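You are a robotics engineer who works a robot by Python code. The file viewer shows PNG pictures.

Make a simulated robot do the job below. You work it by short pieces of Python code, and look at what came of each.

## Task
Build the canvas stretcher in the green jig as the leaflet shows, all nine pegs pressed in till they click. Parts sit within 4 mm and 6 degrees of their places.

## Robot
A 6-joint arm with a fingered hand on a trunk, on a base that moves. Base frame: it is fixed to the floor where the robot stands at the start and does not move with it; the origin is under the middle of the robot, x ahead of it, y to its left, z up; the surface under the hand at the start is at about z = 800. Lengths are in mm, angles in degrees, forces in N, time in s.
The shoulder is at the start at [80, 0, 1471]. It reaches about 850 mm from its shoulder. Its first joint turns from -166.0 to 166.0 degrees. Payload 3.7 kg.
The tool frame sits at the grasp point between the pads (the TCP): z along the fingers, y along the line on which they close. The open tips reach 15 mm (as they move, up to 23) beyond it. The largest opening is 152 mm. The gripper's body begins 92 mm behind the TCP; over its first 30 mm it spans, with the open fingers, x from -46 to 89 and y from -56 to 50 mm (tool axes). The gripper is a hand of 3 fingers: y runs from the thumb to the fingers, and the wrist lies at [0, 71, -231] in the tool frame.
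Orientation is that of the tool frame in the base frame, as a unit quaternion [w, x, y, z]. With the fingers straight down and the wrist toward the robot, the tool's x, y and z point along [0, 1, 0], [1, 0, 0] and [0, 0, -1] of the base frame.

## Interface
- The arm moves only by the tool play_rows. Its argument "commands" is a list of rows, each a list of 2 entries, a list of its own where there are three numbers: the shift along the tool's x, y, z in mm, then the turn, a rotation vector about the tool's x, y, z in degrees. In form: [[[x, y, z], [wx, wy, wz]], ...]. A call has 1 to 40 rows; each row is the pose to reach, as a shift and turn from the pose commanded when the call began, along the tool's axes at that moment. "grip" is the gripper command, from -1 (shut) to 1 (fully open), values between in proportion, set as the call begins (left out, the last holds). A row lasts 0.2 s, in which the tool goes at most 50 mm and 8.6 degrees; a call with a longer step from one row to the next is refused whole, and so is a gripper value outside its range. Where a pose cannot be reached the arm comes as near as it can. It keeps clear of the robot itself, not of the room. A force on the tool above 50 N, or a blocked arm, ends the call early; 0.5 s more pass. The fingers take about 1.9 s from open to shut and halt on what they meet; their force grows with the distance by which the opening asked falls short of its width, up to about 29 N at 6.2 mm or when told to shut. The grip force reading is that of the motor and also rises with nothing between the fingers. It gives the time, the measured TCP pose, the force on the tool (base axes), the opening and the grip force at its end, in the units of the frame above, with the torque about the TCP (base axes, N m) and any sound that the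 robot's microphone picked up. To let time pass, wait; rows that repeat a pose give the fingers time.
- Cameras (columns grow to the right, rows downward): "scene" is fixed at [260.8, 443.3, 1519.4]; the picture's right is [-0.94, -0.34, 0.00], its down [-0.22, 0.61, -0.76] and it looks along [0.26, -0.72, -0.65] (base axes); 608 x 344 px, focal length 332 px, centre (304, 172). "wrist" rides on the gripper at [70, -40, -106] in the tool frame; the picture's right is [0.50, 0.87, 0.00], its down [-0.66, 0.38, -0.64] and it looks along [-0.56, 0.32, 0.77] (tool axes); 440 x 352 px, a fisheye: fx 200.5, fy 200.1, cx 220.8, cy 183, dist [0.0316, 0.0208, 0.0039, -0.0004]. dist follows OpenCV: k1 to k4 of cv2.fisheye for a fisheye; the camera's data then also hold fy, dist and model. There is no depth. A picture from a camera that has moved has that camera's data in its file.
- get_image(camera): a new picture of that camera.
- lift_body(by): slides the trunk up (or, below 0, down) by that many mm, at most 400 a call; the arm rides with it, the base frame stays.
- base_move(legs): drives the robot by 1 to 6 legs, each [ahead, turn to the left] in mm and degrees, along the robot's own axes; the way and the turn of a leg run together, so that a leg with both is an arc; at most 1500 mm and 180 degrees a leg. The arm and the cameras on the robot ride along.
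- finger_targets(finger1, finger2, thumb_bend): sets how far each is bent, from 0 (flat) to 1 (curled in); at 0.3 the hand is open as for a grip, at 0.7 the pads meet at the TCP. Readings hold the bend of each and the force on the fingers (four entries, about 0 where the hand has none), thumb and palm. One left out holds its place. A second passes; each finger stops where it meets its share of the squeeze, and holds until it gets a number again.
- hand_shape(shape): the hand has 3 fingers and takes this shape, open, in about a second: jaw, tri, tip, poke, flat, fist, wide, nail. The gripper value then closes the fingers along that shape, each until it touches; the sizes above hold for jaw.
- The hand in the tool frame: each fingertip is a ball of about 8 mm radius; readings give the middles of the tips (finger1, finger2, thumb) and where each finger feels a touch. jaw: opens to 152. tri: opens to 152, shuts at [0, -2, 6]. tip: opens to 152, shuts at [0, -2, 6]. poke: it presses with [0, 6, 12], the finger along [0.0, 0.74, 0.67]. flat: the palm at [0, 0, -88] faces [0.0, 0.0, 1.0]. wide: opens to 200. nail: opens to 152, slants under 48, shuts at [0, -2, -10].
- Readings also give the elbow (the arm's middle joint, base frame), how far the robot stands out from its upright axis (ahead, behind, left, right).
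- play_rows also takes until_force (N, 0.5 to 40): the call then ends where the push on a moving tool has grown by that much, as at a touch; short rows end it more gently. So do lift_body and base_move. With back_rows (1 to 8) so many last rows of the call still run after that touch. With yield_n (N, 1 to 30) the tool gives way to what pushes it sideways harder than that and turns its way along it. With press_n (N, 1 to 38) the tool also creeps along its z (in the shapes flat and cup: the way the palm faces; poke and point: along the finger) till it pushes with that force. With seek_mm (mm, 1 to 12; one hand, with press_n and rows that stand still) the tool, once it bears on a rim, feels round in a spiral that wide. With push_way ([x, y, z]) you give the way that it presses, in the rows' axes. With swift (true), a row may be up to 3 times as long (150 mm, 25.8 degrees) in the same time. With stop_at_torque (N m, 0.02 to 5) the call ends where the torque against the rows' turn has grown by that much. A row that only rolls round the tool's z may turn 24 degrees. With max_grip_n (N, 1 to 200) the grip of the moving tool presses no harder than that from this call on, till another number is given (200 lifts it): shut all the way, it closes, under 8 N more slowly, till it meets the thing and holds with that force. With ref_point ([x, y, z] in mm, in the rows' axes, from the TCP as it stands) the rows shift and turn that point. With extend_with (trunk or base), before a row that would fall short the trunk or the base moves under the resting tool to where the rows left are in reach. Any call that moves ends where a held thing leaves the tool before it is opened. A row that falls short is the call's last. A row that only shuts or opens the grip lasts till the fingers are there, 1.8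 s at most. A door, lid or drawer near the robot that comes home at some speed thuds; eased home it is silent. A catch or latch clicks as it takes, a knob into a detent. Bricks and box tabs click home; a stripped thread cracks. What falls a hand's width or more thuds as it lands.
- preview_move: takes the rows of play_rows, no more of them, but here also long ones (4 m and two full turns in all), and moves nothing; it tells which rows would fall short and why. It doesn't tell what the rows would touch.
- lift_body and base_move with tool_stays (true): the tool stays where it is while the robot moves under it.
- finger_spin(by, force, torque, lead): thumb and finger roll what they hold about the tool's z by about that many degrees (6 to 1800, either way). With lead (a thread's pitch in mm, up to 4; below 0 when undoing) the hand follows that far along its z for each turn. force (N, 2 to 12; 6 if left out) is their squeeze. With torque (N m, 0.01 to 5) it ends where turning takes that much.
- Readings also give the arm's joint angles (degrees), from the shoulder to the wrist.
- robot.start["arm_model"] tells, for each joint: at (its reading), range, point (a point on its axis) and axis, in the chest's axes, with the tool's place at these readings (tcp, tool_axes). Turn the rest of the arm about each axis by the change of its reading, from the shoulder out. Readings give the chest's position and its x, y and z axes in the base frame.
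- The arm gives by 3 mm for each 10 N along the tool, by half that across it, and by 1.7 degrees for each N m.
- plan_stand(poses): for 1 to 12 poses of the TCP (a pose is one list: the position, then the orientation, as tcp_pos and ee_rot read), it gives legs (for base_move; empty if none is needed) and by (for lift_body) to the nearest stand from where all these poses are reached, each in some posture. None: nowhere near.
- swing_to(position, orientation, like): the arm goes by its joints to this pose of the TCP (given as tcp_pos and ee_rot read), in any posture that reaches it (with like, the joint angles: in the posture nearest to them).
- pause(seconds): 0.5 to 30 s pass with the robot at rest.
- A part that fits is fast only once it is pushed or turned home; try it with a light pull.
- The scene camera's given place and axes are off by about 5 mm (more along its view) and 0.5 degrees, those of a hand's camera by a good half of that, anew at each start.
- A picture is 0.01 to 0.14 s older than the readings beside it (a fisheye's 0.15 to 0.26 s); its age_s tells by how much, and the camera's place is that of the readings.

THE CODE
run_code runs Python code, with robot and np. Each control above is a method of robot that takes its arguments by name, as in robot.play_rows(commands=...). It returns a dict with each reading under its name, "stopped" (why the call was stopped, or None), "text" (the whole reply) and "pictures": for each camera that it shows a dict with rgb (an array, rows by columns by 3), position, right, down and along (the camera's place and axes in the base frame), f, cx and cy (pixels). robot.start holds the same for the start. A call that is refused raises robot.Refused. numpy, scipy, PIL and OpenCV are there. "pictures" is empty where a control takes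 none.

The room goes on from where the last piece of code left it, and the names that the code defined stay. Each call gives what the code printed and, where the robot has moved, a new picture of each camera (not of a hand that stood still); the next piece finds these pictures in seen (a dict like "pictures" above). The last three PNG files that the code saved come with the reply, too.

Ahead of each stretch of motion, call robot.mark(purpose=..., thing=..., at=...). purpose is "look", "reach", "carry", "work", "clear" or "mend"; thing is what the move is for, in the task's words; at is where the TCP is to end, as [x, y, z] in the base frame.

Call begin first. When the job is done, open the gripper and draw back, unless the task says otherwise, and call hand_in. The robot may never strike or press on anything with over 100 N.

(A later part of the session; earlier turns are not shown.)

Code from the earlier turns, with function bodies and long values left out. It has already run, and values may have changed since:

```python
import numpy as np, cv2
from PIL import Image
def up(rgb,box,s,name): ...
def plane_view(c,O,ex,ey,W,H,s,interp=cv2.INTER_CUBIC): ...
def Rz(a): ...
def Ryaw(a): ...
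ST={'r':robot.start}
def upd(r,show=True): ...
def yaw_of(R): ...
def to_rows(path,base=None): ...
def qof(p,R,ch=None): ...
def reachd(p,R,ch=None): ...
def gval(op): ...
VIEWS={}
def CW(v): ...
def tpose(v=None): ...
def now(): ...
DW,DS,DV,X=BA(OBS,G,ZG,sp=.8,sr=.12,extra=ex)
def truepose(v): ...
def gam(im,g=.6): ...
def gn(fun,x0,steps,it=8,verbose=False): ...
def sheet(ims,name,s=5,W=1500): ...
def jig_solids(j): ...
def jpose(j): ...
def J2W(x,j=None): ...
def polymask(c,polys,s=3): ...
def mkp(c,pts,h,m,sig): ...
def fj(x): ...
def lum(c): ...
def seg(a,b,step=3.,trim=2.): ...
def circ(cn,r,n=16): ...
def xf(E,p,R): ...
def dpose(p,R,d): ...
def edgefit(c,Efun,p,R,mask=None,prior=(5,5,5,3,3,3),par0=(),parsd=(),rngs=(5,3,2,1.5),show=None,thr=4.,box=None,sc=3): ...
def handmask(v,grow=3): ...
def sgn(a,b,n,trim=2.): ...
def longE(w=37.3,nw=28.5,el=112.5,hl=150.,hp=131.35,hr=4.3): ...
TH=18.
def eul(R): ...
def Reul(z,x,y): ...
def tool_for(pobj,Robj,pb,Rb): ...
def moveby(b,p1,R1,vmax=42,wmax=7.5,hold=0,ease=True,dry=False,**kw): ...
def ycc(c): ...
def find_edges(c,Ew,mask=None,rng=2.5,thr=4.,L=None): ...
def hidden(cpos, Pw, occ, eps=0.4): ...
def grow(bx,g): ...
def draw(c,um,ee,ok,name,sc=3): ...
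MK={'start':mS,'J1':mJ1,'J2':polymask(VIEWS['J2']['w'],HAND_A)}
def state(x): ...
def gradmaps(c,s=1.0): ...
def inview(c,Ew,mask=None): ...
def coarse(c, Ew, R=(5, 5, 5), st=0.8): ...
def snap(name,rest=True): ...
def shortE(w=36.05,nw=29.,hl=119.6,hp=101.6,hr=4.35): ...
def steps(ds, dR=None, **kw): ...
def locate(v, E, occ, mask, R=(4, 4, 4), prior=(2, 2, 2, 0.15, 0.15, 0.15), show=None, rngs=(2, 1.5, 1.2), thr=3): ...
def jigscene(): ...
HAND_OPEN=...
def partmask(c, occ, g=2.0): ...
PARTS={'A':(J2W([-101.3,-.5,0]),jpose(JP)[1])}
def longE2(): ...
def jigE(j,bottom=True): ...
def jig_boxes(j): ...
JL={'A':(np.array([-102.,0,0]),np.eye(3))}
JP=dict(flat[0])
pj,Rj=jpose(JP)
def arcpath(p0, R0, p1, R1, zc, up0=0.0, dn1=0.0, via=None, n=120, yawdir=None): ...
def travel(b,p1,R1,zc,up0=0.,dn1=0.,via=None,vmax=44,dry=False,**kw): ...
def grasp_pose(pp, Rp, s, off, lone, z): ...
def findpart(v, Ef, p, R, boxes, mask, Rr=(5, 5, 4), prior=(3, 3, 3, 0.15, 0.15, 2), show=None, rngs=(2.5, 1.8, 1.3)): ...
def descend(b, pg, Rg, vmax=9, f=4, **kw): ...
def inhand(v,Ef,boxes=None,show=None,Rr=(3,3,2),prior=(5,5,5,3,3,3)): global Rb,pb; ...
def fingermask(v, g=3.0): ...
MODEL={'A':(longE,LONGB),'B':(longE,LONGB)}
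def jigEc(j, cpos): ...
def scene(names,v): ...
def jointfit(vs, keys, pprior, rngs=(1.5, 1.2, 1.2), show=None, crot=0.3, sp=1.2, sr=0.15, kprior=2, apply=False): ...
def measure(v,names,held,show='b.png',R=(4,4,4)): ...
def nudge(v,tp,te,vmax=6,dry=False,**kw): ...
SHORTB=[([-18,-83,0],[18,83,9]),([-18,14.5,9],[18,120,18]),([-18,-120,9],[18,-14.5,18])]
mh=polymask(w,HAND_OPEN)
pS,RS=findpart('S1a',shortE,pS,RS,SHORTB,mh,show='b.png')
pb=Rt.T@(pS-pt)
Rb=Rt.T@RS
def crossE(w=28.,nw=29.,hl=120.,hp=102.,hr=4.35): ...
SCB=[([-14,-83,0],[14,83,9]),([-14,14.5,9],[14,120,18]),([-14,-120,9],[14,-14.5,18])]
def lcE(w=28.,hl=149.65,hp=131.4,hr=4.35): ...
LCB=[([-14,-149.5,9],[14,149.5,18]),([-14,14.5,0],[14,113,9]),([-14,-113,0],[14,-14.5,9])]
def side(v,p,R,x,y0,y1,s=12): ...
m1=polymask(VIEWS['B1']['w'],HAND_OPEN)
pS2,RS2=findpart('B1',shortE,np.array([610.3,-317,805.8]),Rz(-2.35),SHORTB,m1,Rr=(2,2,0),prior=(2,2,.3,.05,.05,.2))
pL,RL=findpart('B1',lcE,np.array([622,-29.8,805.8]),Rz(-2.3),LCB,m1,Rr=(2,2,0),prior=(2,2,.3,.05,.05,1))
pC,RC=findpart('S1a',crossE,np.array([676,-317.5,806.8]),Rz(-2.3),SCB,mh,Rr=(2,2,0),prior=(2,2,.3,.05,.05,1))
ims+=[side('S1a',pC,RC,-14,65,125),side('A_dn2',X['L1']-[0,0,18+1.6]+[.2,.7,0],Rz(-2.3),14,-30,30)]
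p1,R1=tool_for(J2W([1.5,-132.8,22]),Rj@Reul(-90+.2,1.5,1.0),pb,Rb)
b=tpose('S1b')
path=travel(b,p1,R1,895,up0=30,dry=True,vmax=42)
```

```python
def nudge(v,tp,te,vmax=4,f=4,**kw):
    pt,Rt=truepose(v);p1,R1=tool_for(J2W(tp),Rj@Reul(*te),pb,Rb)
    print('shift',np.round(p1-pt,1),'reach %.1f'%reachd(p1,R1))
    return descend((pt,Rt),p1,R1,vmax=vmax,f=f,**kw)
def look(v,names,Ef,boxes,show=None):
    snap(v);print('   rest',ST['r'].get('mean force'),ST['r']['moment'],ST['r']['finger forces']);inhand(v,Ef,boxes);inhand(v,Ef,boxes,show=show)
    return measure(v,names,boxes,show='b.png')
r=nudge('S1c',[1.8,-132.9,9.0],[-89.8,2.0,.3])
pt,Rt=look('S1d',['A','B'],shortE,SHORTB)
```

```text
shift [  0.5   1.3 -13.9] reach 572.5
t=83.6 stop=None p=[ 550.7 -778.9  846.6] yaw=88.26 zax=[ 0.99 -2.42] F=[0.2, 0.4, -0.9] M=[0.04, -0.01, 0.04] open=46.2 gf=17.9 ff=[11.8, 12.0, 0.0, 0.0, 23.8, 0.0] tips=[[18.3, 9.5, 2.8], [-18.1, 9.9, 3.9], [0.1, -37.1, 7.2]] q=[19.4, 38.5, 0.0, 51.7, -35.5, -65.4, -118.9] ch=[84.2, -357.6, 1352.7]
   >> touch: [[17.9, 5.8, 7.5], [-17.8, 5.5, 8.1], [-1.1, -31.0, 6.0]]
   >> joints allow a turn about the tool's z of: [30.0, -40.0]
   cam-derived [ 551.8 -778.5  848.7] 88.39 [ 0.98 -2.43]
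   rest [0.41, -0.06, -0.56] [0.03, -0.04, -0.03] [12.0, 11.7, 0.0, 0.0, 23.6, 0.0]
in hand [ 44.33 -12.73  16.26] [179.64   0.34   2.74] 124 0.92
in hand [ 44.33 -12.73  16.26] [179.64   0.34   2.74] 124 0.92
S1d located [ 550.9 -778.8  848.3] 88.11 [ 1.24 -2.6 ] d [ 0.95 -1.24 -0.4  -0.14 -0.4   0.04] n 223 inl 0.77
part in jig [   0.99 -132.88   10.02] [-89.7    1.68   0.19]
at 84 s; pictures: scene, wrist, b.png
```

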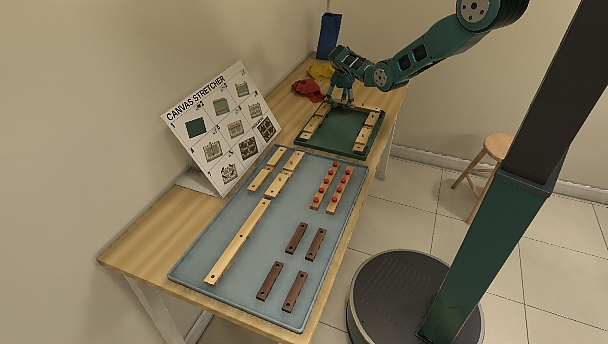

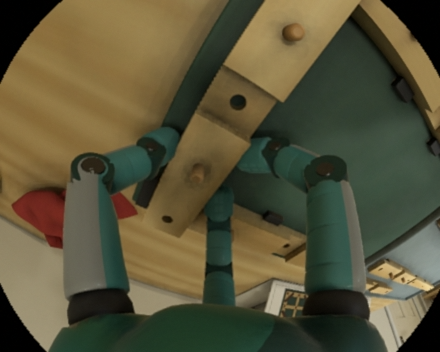

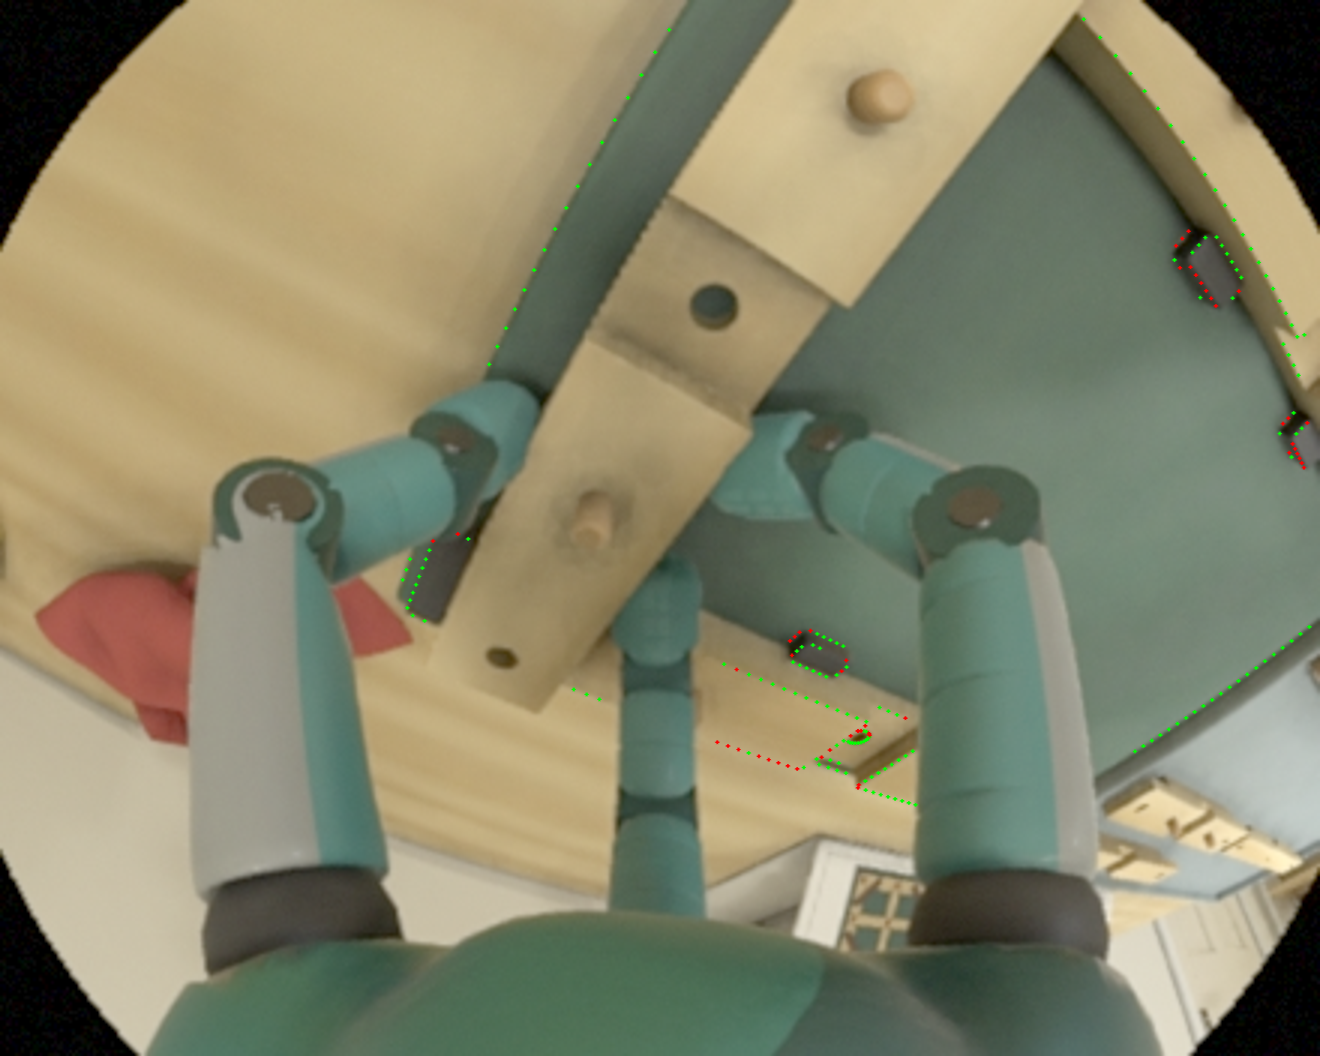

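```python
r=steps([[-.3,.2,-1.3],[-1.4,.4,-1.8],[-1.6,.5,-3.2],[-1.6,.6,-4.8],[-1.4,.8,-6.4],[-1.2,1.1,-8]],until_force=4)
pt,Rt=look('S1e',['A','B'],shortE,SHORTB)
```

```text
t=85.8 stop=None p=[ 549.6 -779.   838.1] yaw=88.37 zax=[ 1.   -2.42] F=[-0.9, 0.4, -0.9] M=[-0.01, 0.03, 0.02] open=44.9 gf=17.9 ff=[11.7, 11.5, 0.0, 0.0, 23.5, 0.1] tips=[[18.3, 9.5, 2.8], [-18.1, 9.9, 3.9], [0.1, -37.1, 7.2]] q=[19.3, 38.2, 0.0, 50.6, -36.0, -64.3, -118.1] ch=[84.1, -357.6, 1352.7]
   >> touch: [[18.1, 4.8, 6.1], [-17.8, 5.4, 6.4], [0.6, -31.1, 5.5]]
   >> joints allow a turn about the tool's z of: [30.0, -40.0]
   cam-derived [ 550.6 -777.9  841.2] 88.41 [ 1.   -2.42]
   rest [-0.25, 0.1, -0.21] [0.03, 0.01, 0.0] [12.0, 11.3, 0.1, 0.0, 23.3, 0.0]
in hand [ 44.27 -12.76  16.54] [179.7    0.29   2.43] 126 0.91
in hand [ 44.27 -12.77  16.54] [179.7    0.29   2.43] 126 0.91
S1e located [ 549.5 -777.8  840.5] 88.17 [ 1.12 -2.58] d [ 1.54 -0.97 -0.17 -0.04 -0.31  0.03] n 222 inl 0.82
part in jig [  -0.33 -132.04    2.05] [-89.59   1.5   -0.11]
at 86 s; pictures: scene, wrist, b.png
```

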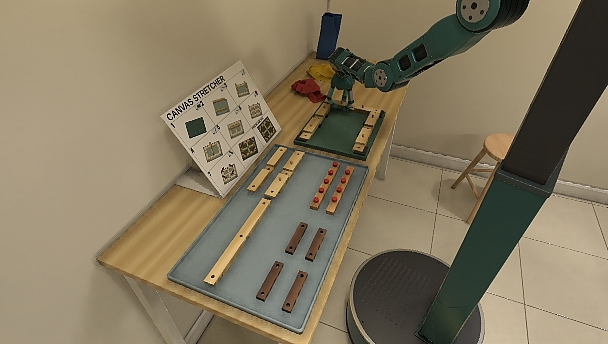

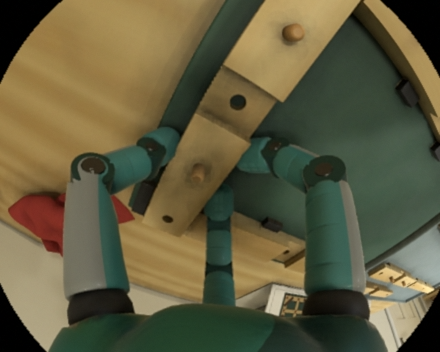

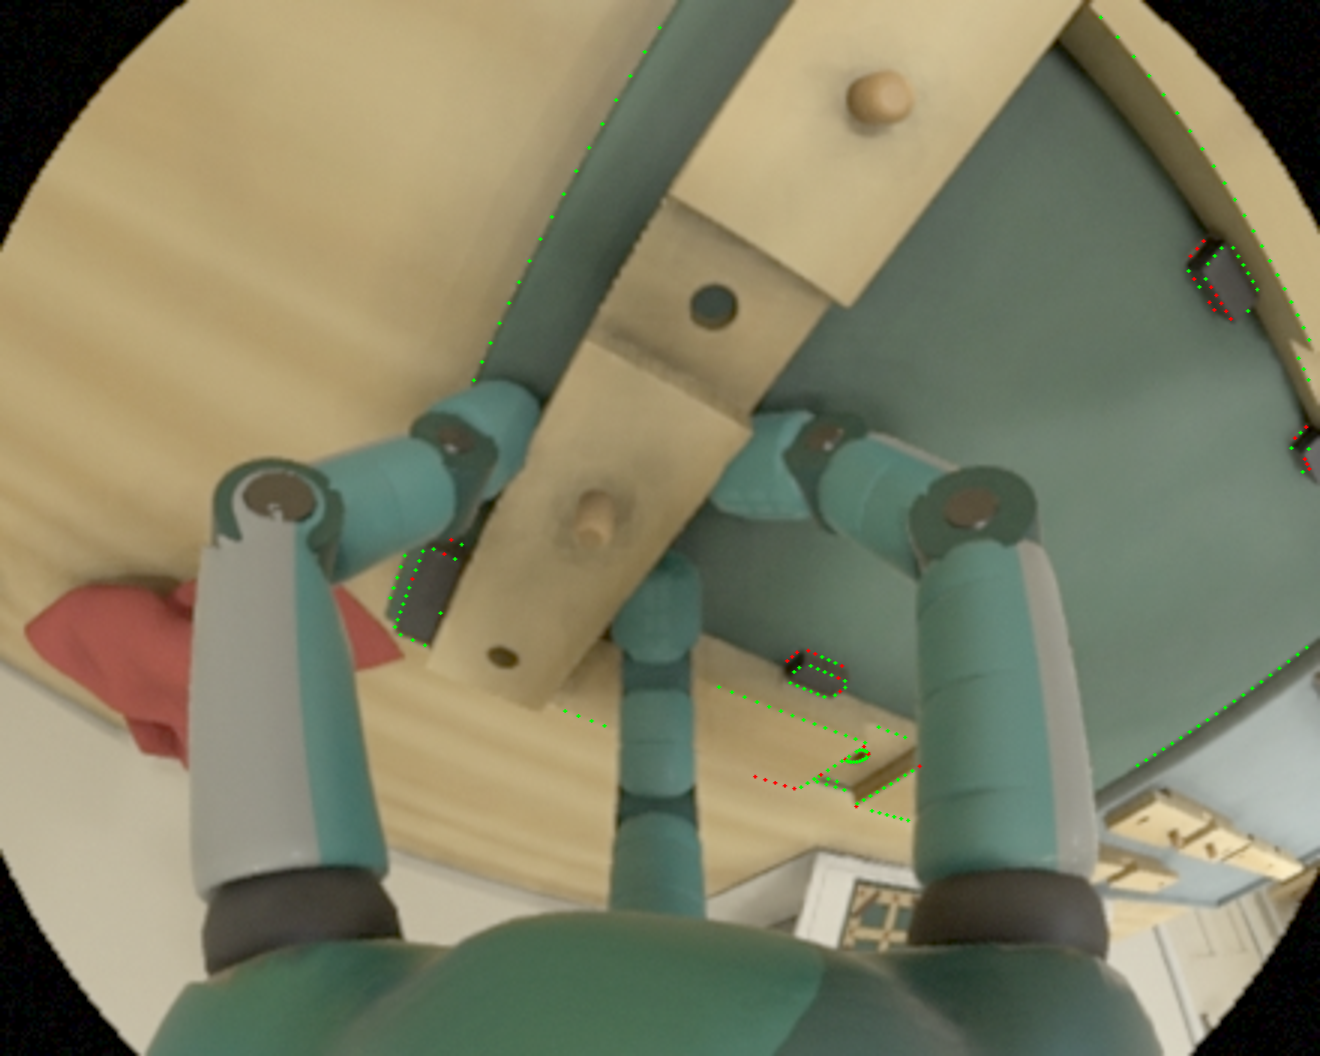

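```python
r=nudge('S1e',[0.15,-131.2,-1.0],[-89.75,0,0],vmax=1.2)
pt,Rt=look('S1f',['A','B'],shortE,SHORTB)
```

```text
shift [ 1.   0.6 -4.2] reach 580.8
t=87.9 stop=None p=[ 550.5 -777.8  835.9] yaw=88.40 zax=[-0.49 -1.94] F=[-0.8, 0.9, 2.6] M=[0.0, -0.09, -0.01] open=44.7 gf=17.5 ff=[11.8, 14.6, 0.0, 0.0, 24.1, 0.0] tips=[[18.3, 9.5, 2.8], [-18.1, 9.9, 3.9], [0.1, -37.1, 7.2]] q=[18.9, 40.4, 0.0, 45.6, -37.1, -63.5, -116.8] ch=[83.4, -357.2, 1352.8]
   >> touch: [[17.8, 5.3, 6.7], [-17.7, 5.6, 6.5], [0.1, -31.5, 7.3]]
   >> joints allow a turn about the tool's z of: [20.0, -40.0]
   cam-derived [ 551.  -776.4  836.5] 88.46 [-0.58 -1.96]
   rest [-0.76, 0.1, 2.77] [0.04, -0.12, 0.01] [12.2, 13.7, 0.1, 0.0, 24.1, 0.0]
in hand [ 44.25 -12.66  16.86] [179.53   0.55   2.29] 124 0.89
in hand [ 44.25 -12.66  16.86] [179.53   0.55   2.28] 124 0.89
S1f located [ 550.6 -777.1  837.3] 88.17 [-0.35 -2.13] d [ 0.31 -0.3  -0.95 -0.09 -0.39  0.07] n 213 inl 0.81
part in jig [   0.29 -131.1    -0.49] [-89.82   0.28   0.14]
at 88 s; pictures: scene, wrist, b.png
```

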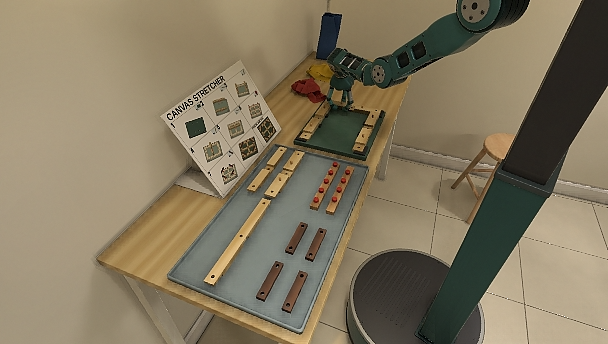

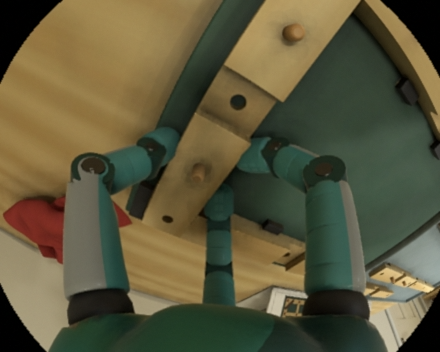

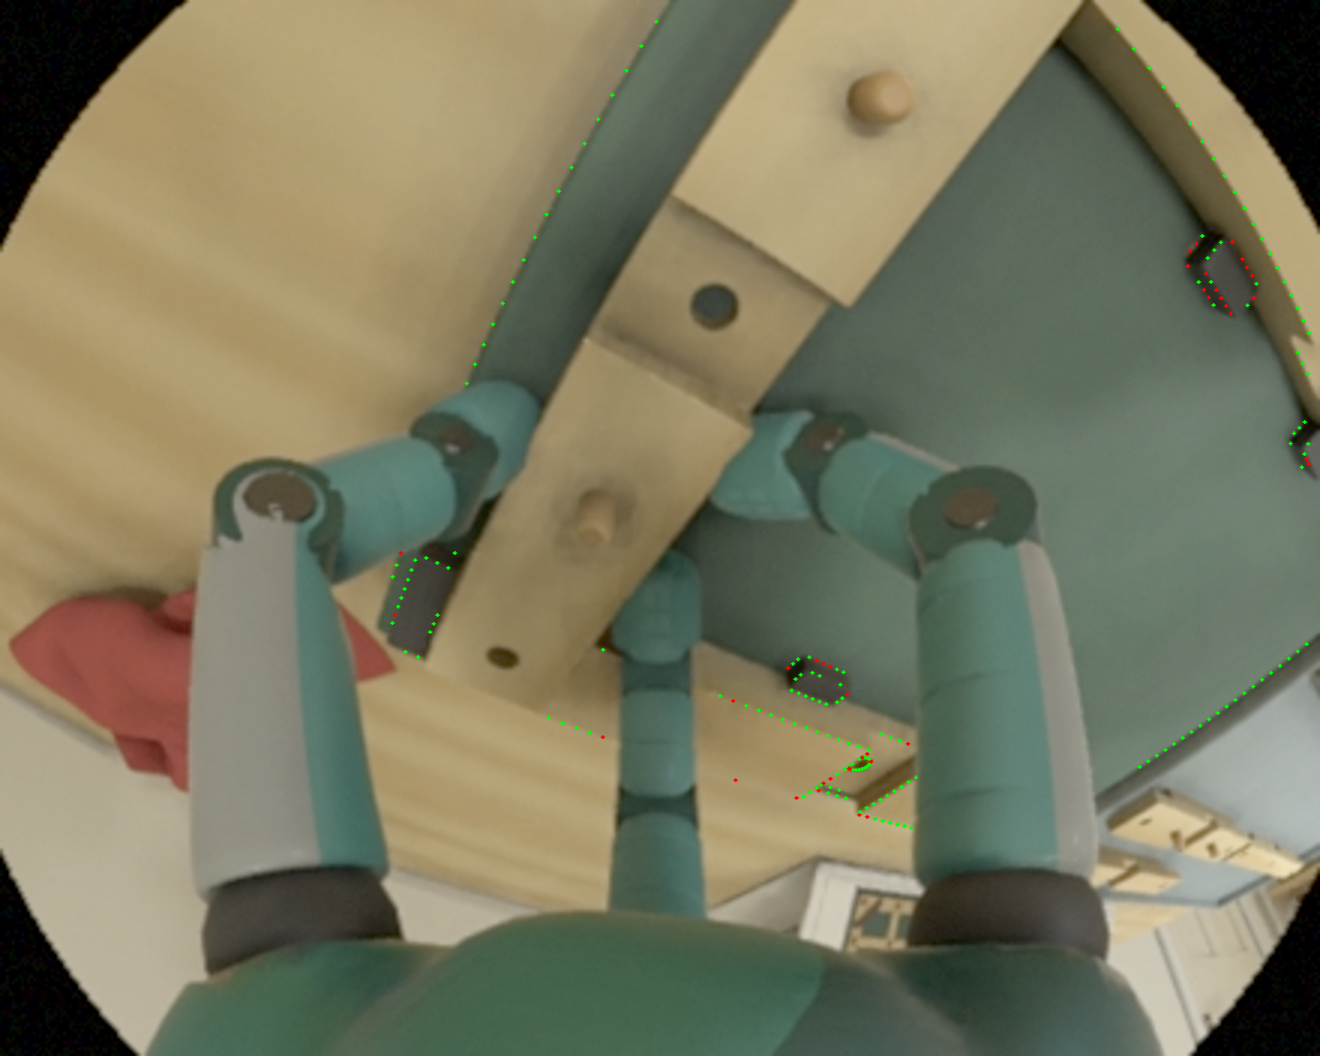

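```python
PARTS['S1']=(J2W([.3,-131.1,0]),Rj@Rz(-89.8));JL['S1']=(np.array([.3,-131.1,0]),Rz(-89.8))
robot.mark(purpose='clear',thing='first short bar',at=[543,-780,893])
r=steps([[-.7,-1,.5],[-3,-2.3,1.2],[-6,-3.2,3.5],[-7,-3.2,9],[-7,-3.2,20],[-7,-3.2,36],[-7,-3.2,50],[-7,-3.2,56]],grip=gval(60))
w=snap('S1g');up(gam(w['rgb'],.75),(0,0,440,352),3,'c.png')
pt,Rt=measure('S1g',['A','B','S1'],None,show=None)
FL=[2,2,.01,.01,.01,1]
j,PP,d=jointfit({'S1g':['A','B','S1']},[],{'A':[.5,.5,.01,.01,.01,.15],'B':[.5,.5,.01,.01,.01,.15],'S1':FL},show='S1g',apply=False)
```

```text
t=90.4 stop=None p=[ 543.7 -779.4  891.1] yaw=88.30 zax=[-0.83 -2.05] F=[-0.5, -0.6, -0.8] M=[-0.04, 0.01, -0.03] open=59.4 gf=0.0 ff=[0.0, 0.0, 0.0, 0.0, 0.0, 0.0] tips=[[33.6, 18.3, 6.2], [-32.1, 19.2, 6.3], [0.6, -38.1, 6.7]] q=[19.5, 38.3, 0.0, 61.9, -33.8, -74.8, -126.2] ch=[84.0, -357.6, 1352.7]
   >> joints allow a turn about the tool's z of: [50.0, -40.0]
   cam-derived [ 543.8 -778.5  891.7] 88.39 [-0.66 -2.01]
S1g located [ 545.5 -775.7  892.3] 88.84 [-0.82 -2.51] d [ 1.87  3.49  1.05  0.36 -0.02 -0.6 ] n 557 inl 0.60
cost 128.5 {} common rot [ 0.33 -0.13 -0.11]
  S1g [ 0.76  2.45 -0.11  0.39 -0.15 -0.13]
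  A [-101.54    0.37   -0.01] [-0.11 -0.01 -0.  ]
  B [102.04  -0.73   0.  ] [ 0.28 -0.   -0.  ]
  S1 [  -0.65 -132.68   -0.  ] [-90.47  -0.    -0.  ]
at 91 s; pictures: scene, wrist, c.png, a.png
```

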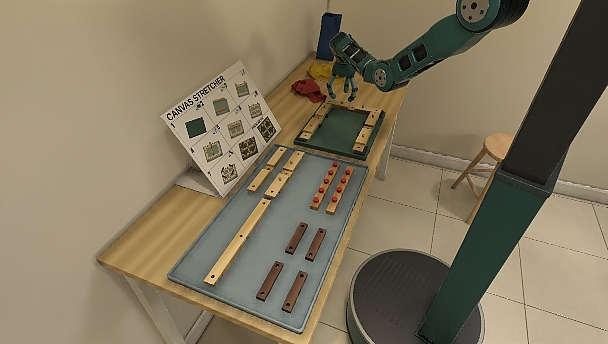

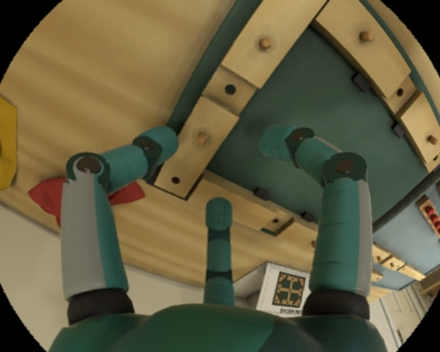

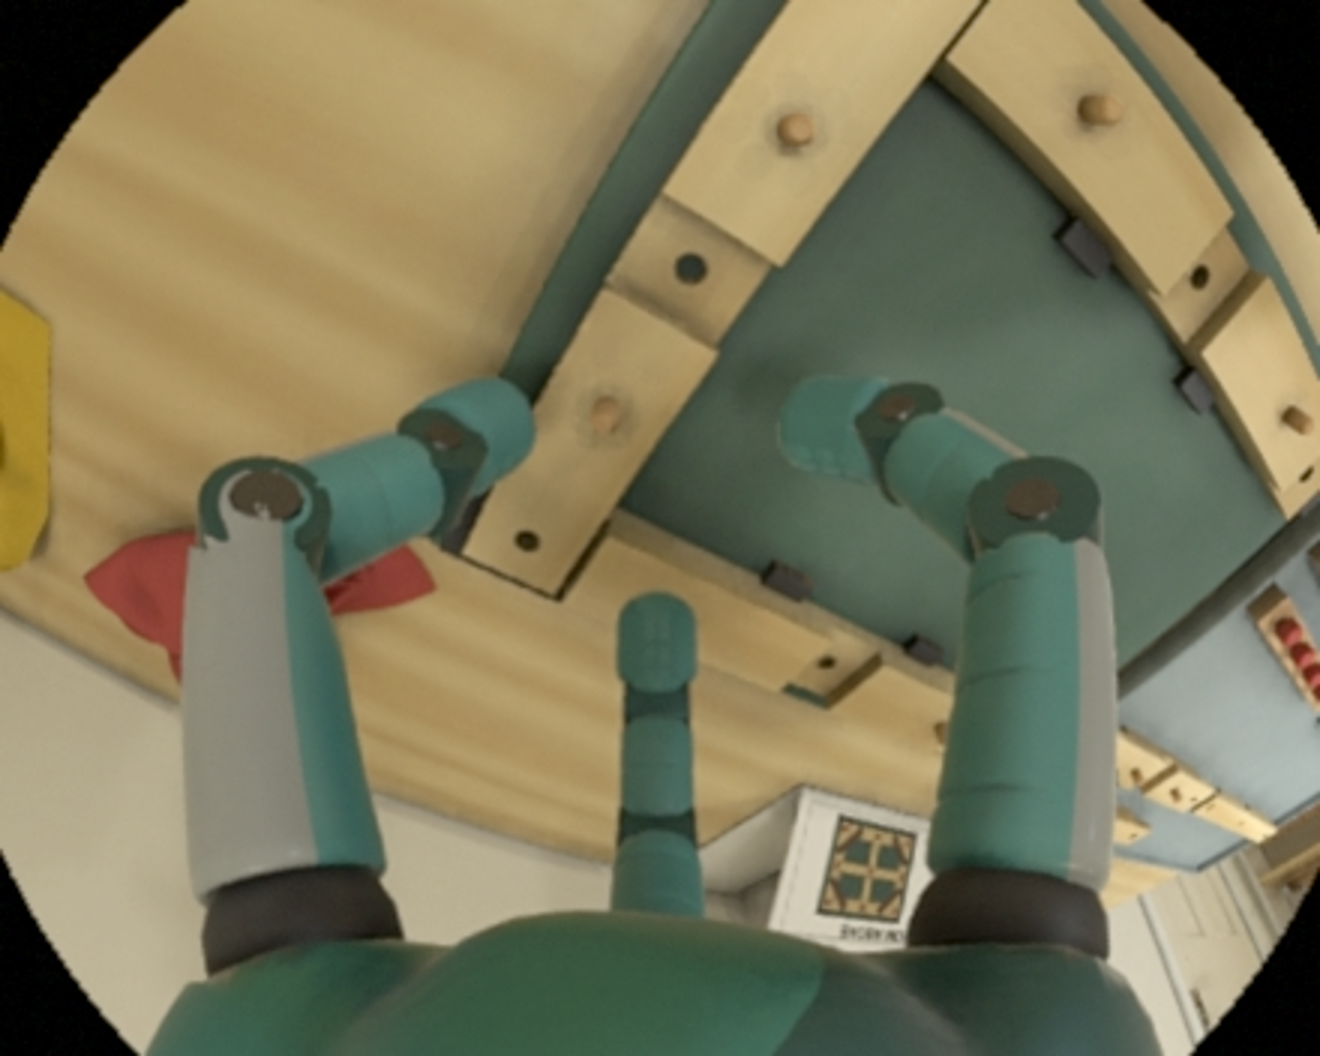

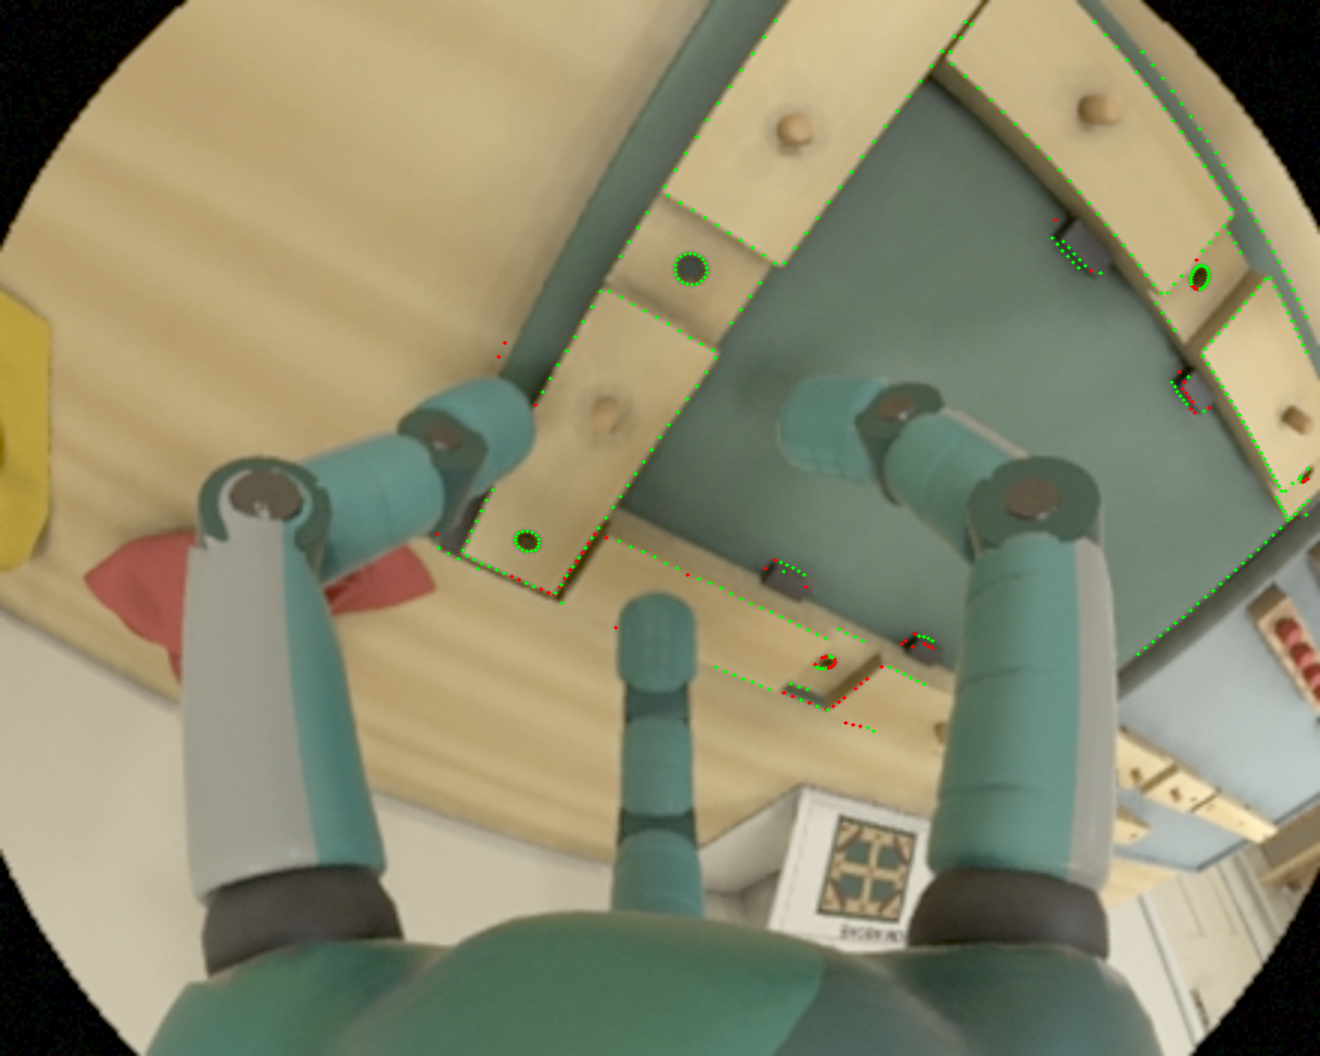

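```python
v='S1g';m0=fingermask(v)&polymask(w,HAND_OPEN);DV[v]=np.zeros(6)
m=m0&partmask(CW(v),[(J2W([0,-134,0]),PARTS['S1'][1],SHORTB)],3.)
pt,Rt=locate(v,*scene(['A','B'],v),m,prior=(2,2,2,.25,.25,.25),show='a.png')
p_,R_=findpart(v,shortE,J2W([0,-134,0]),Rj@Rz(-90.5),SHORTB,m0,Rr=(4,4,0),prior=(3,3,1,1,1,2),show='b.png')
print(Rj.T@(p_-pj),eul(Rj.T@R_));PARTS['S1']=(p_,R_);JL['S1']=(Rj.T@(p_-pj),Rj.T@R_)
MK[v]=m0
j,PP,d=jointfit({'S1g':['A','B','S1']},[],{'A':[.5,.5,.01,.01,.01,.15],'B':[.5,.5,.01,.01,.01,.15],'S1':[2,2,2,1,1,1]},show='S1g',apply=False)
```

```text
S1g located [ 544.7 -778.8  892.1] 88.34 [-0.9  -2.11] d [-0.54  1.4  -0.09  0.25 -0.04  0.02] n 415 inl 0.84
part [ 504.87 -791.49  821.19] [-92.94  -0.26  -0.09] coarse [-0.8 -0.   0. ] 142 1.0
[  -0.599923   -133.63797471   -0.42074659] [-90.47  -0.26  -0.09]
cost 71.8 {} common rot [ 0.16 -0.1   0.03]
  S1g [-0.18  1.04 -0.48  0.19 -0.13  0.04]
  A [-101.55   -0.48   -0.01] [-0.14 -0.01 -0.  ]
  B [101.98   0.2   -0.  ] [ 0.11 -0.   -0.  ]
  S1 [  -0.97 -133.69   -0.36] [-90.53  -0.17  -0.1 ]
at 91 s; pictures: b.png, a.png
```

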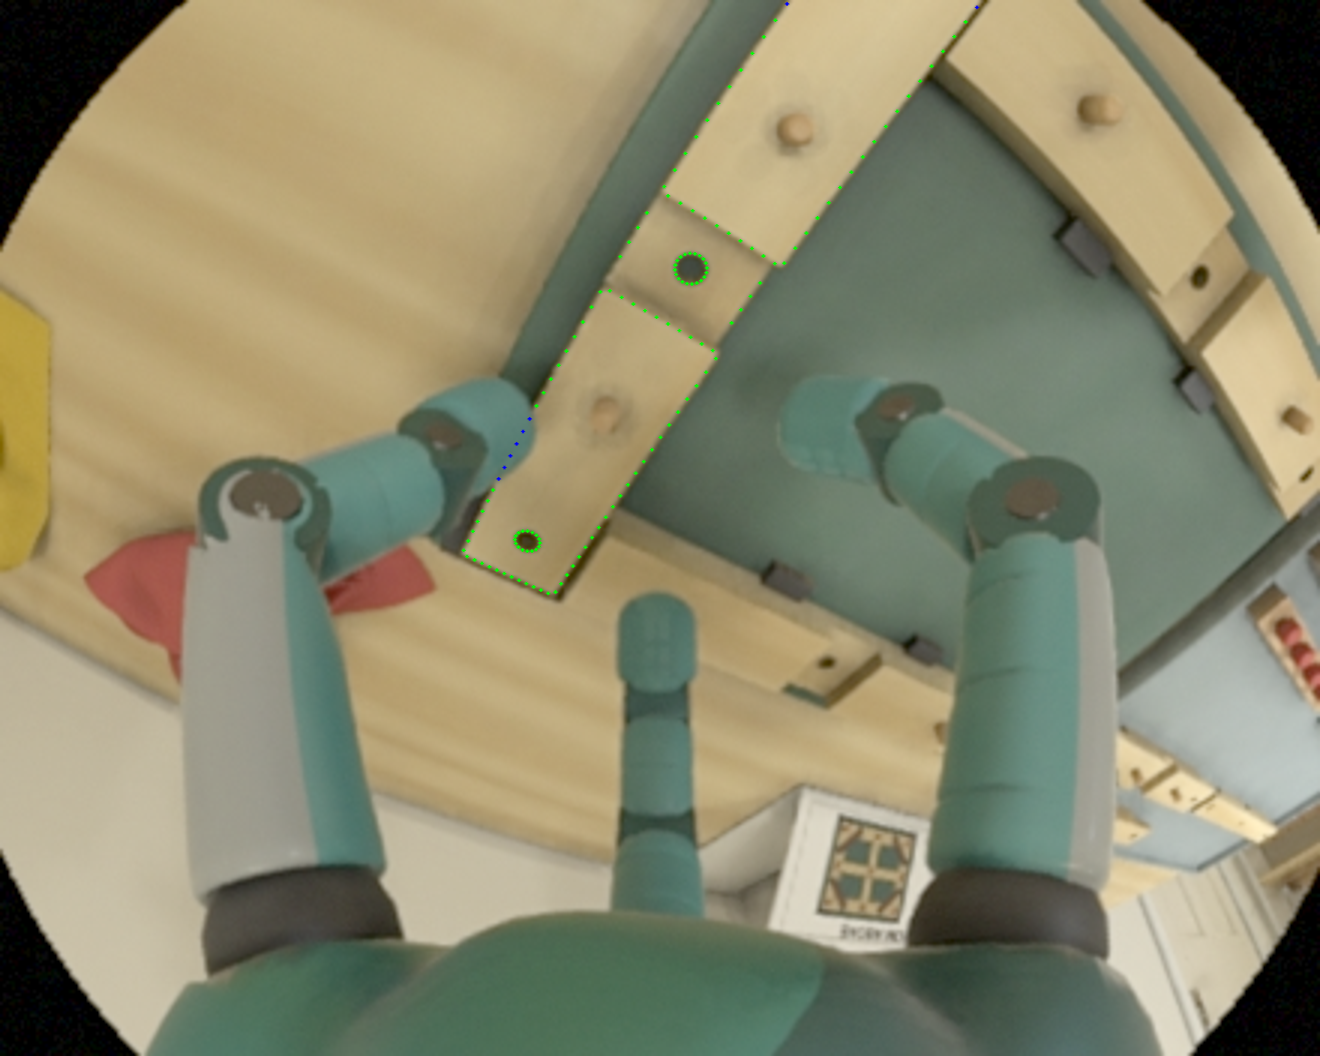

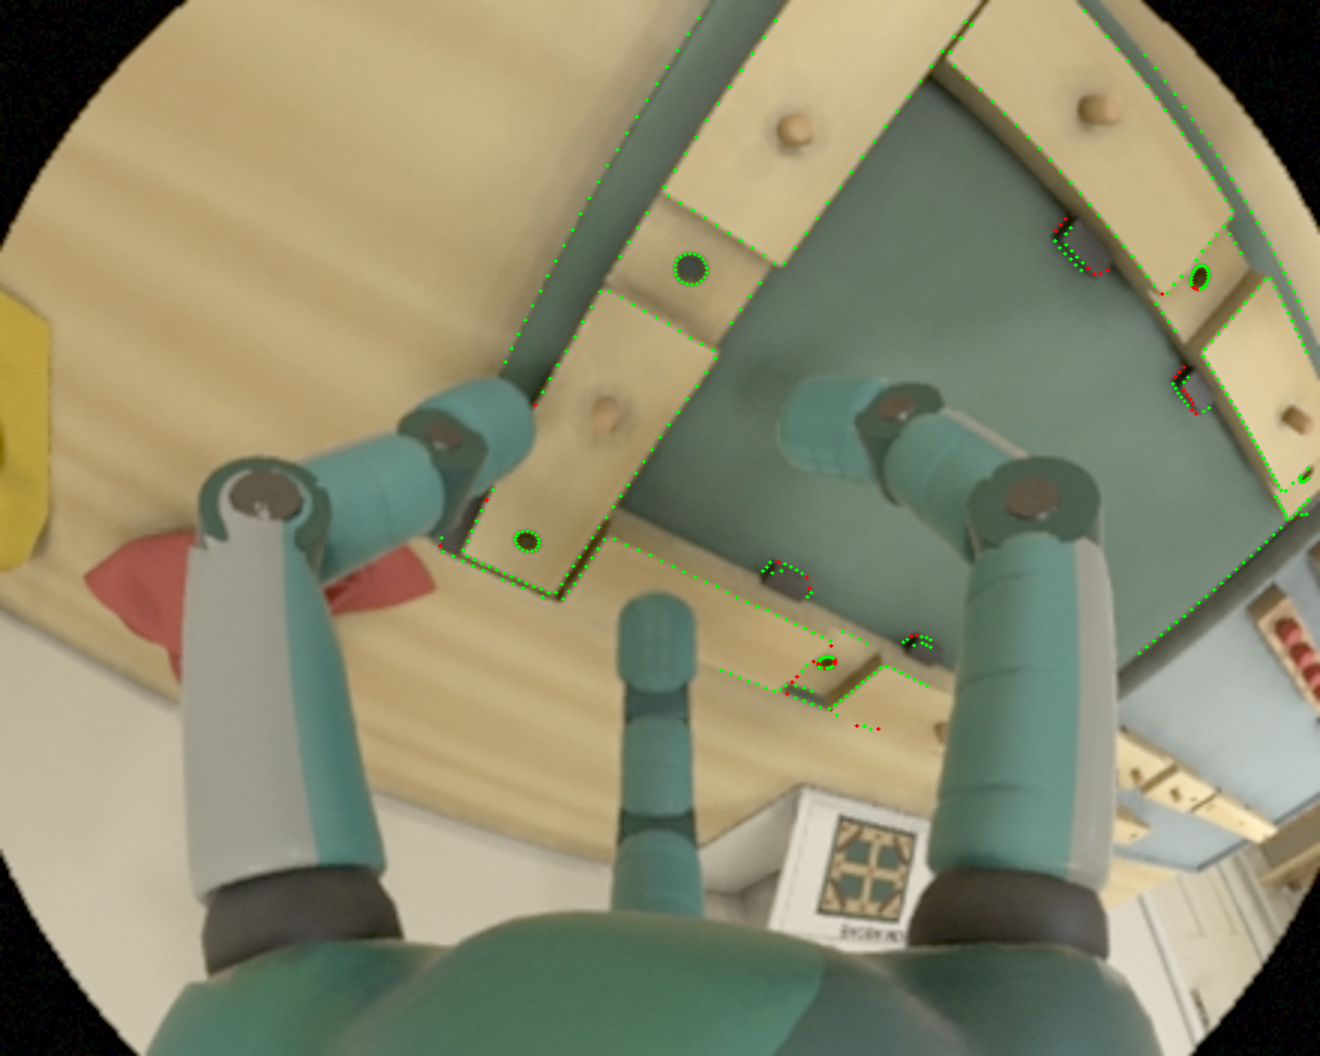

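```python
j,PP,d=jointfit({'S1g':['A','B','S1']},[],{'A':[.5,.5,.01,.01,.01,.15],'B':[.5,.5,.01,.01,.01,.15],'S1':FL},apply=True)
JL['S1']=(JL['S1'][0]*[1,1,0],Rz(eul(JL['S1'][1])[0]));PARTS['S1']=(J2W(JL['S1'][0]),Rj@JL['S1'][1])
robot.mark(purpose='mend',thing='first short bar',at=[531,-780,841])
pg=J2W([25,-124.2,19.5]);Rg=Ryaw(JP['a']+90)
r=descend(truepose('S1g'),pg,Rg,vmax=6,f=3)
TIGHT=[.4,.4,.01,.01,.01,.12]
def relook(v,names,free,show=True,extra=None,apply=True):
    w=snap(v);print('   rest',ST['r'].get('mean force'),ST['r']['finger forces'])
    m0=fingermask(v)&polymask(w,HAND_OPEN[:0]);DV[v]=np.zeros(6)
    m=m0&partmask(CW(v),[(*PARTS[k],MODEL[k][1]) for k in free],4.)
    locate(v,*scene([k for k in names if k not in free],v),m,prior=(2,2,2,.25,.25,.25))
    for k in free:
        PARTS[k]=findpart(v,MODEL[k][0],*PARTS[k],MODEL[k][1],m0,Rr=(2.4,2.4,0),prior=(3,3,.02,.01,.01,2));JL[k]=(Rj.T@(PARTS[k][0]-pj),Rj.T@PARTS[k][1])
    MK[v]=m0
    jointfit({v:names},[],{k:(FL if k in free else TIGHT) for k in names},show=v if show else None,apply=apply)
    pt,Rt=truepose(v);print('tips in jig',[np.round(Rj.T@(pt+Rt@np.array(t)-pj),1).tolist() for t in ST['r']['fingertips']]);return pt,Rt
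pt,Rt=relook('S1h',['A','B','S1'],['S1'])
```

```text
cost 72.4 {} common rot [ 0.17 -0.08  0.03]
  S1g [-0.29  1.08 -0.37  0.21 -0.1   0.04]
  A [-101.52   -0.49   -0.01] [-0.13 -0.01 -0.  ]
  B [101.95   0.17  -0.  ] [ 0.12 -0.   -0.  ]
  S1 [  -0.91 -133.69   -0.42] [-90.51  -0.26  -0.09]
t=93.6 stop=None p=[ 532.5 -785.2  838.6] yaw=87.82 zax=[ 0.34 -0.01] F=[-0.2, -0.1, 0.7] M=[-0.01, 0.0, 0.01] open=59.4 gf=0.0 ff=[0.0, 0.0, 0.0, 0.0, 0.0, 0.1] tips=[[33.6, 18.3, 6.2], [-32.1, 19.2, 6.3], [0.6, -38.1, 6.7]] q=[21.9, 38.0, 0.0, 51.9, -32.8, -65.8, -121.8] ch=[84.1, -357.6, 1352.7]
   >> joints allow a turn about the tool's z of: [30.0, -40.0]
   cam-derived [ 532.4 -782.9  841. ] 87.78 [0.24 0.16]
   rest [-0.19, -0.19, -0.03] [0.0, 0.0, 0.0, 0.1, 0.1, 0.0]
S1h located [ 532.1 -783.9  841.1] 87.62 [ 0.35 -0.01] d [-0.14 -0.4  -0.34 -0.01 -0.23 -0.01] n 274 inl 0.81
part [ 504.3  -791.63  821.6 ] [-93.1  -0.   -0. ] coarse [0. 0. 0.] 139 0.78
cost 95.4 {} common rot [ 0.03 -0.21 -0.03]
  S1h [-0.08 -0.13 -0.56  0.03 -0.25 -0.04]
  A [-101.54   -0.26   -0.01] [-0.19 -0.01 -0.  ]
  B [102.28   0.36  -0.  ] [ 0.08 -0.   -0.  ]
  S1 [  -1.05 -133.7    -0.01] [-90.65  -0.    -0.  ]
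tips in jig [[-7.4, -106.7, 13.4], [58.3, -105.7, 13.7], [25.7, -163.0, 13.1]]
at 94 s; pictures: scene, wrist, a.png
```

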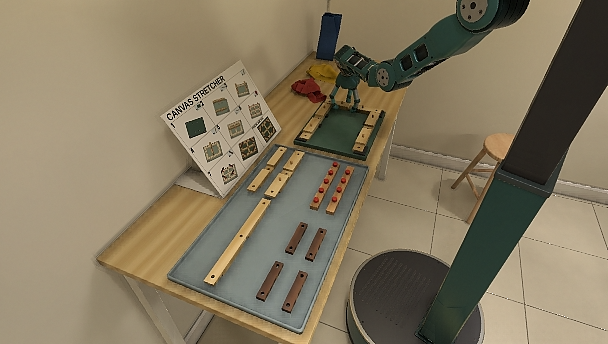

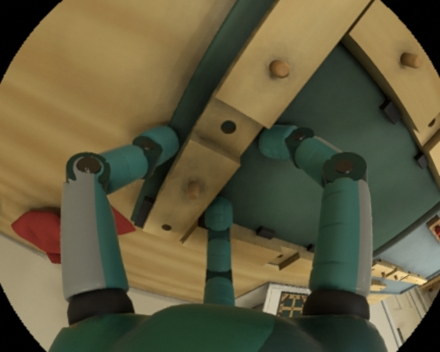

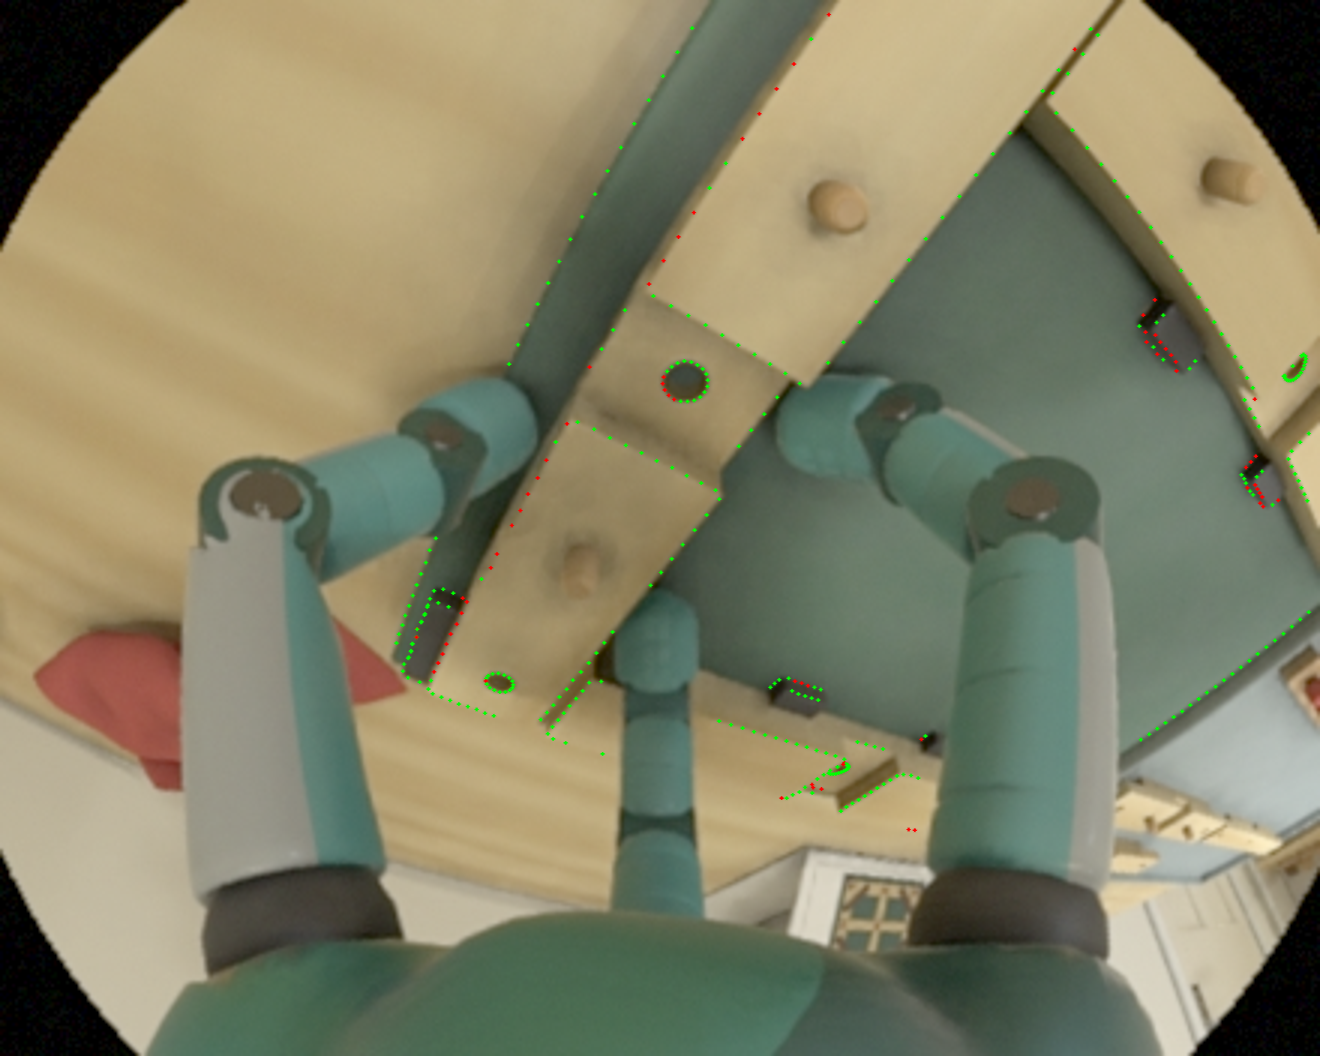

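```python
def jsteps(ds,**kw): return steps([Rj@np.array(d,float) for d in ds],**kw)
r=jsteps([[0,2,0],[.3,3.6,0],[.8,5,0],[1.3,6.3,0]])
PARTS['S1']=(J2W([-.6,-131.8,0]),Rj@Rz(-90.));JL['S1']=(Rj.T@(PARTS['S1'][0]-pj),Rj.T@PARTS['S1'][1])
pt,Rt=relook('S1i',['A','B','S1'],['S1'])
```

```text
t=95.1 stop=None p=[ 533.1 -778.1  839.7] yaw=87.82 zax=[ 0.34 -0.01] F=[0.3, 0.1, 0.0] M=[-0.02, -0.01, 0.01] open=59.4 gf=0.0 ff=[0.0, 0.1, 0.1, 0.0, 0.3, 0.1] tips=[[33.6, 18.3, 6.2], [-32.1, 19.2, 6.3], [0.6, -38.1, 6.7]] q=[21.3, 37.0, 0.0, 53.6, -32.8, -66.7, -121.8] ch=[84.0, -357.6, 1352.7]
   >> touch: [-, -, [0.1, -31.5, 5.9]]
   >> joints allow a turn about the tool's z of: [30.0, -40.0]
   cam-derived [ 534.8 -778.   839.1] 87.73 [0.32 0.16]
   rest [-0.09, -0.49, 0.04] [0.1, 0.0, 0.1, 0.1, 0.3, 0.0]
S1i located [ 532.5 -777.8  840.7] 87.61 [ 0.35 -0.02] d [ 1.8  -0.36 -2.49  0.06 -0.2  -0.02] n 276 inl 0.78
part [ 504.69 -789.39  821.61] [-91.96  -0.    -0.  ] coarse [0. 0. 0.] 135 0.82
cost 118.1 {} common rot [ 0.   -0.15 -0.04]
  S1i [ 1.73 -0.47 -2.52  0.   -0.18 -0.04]
  A [-101.47   -0.44   -0.01] [-0.18 -0.01 -0.  ]
  B [102.21   0.94  -0.  ] [ 0.14 -0.   -0.  ]
  S1 [  -0.81 -131.58   -0.01] [-89.46   0.    -0.  ]
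tips in jig [[-7.2, -100.5, 12.7], [58.5, -99.5, 13.1], [25.9, -156.9, 12.4]]
at 96 s; pictures: scene, wrist, a.png
```

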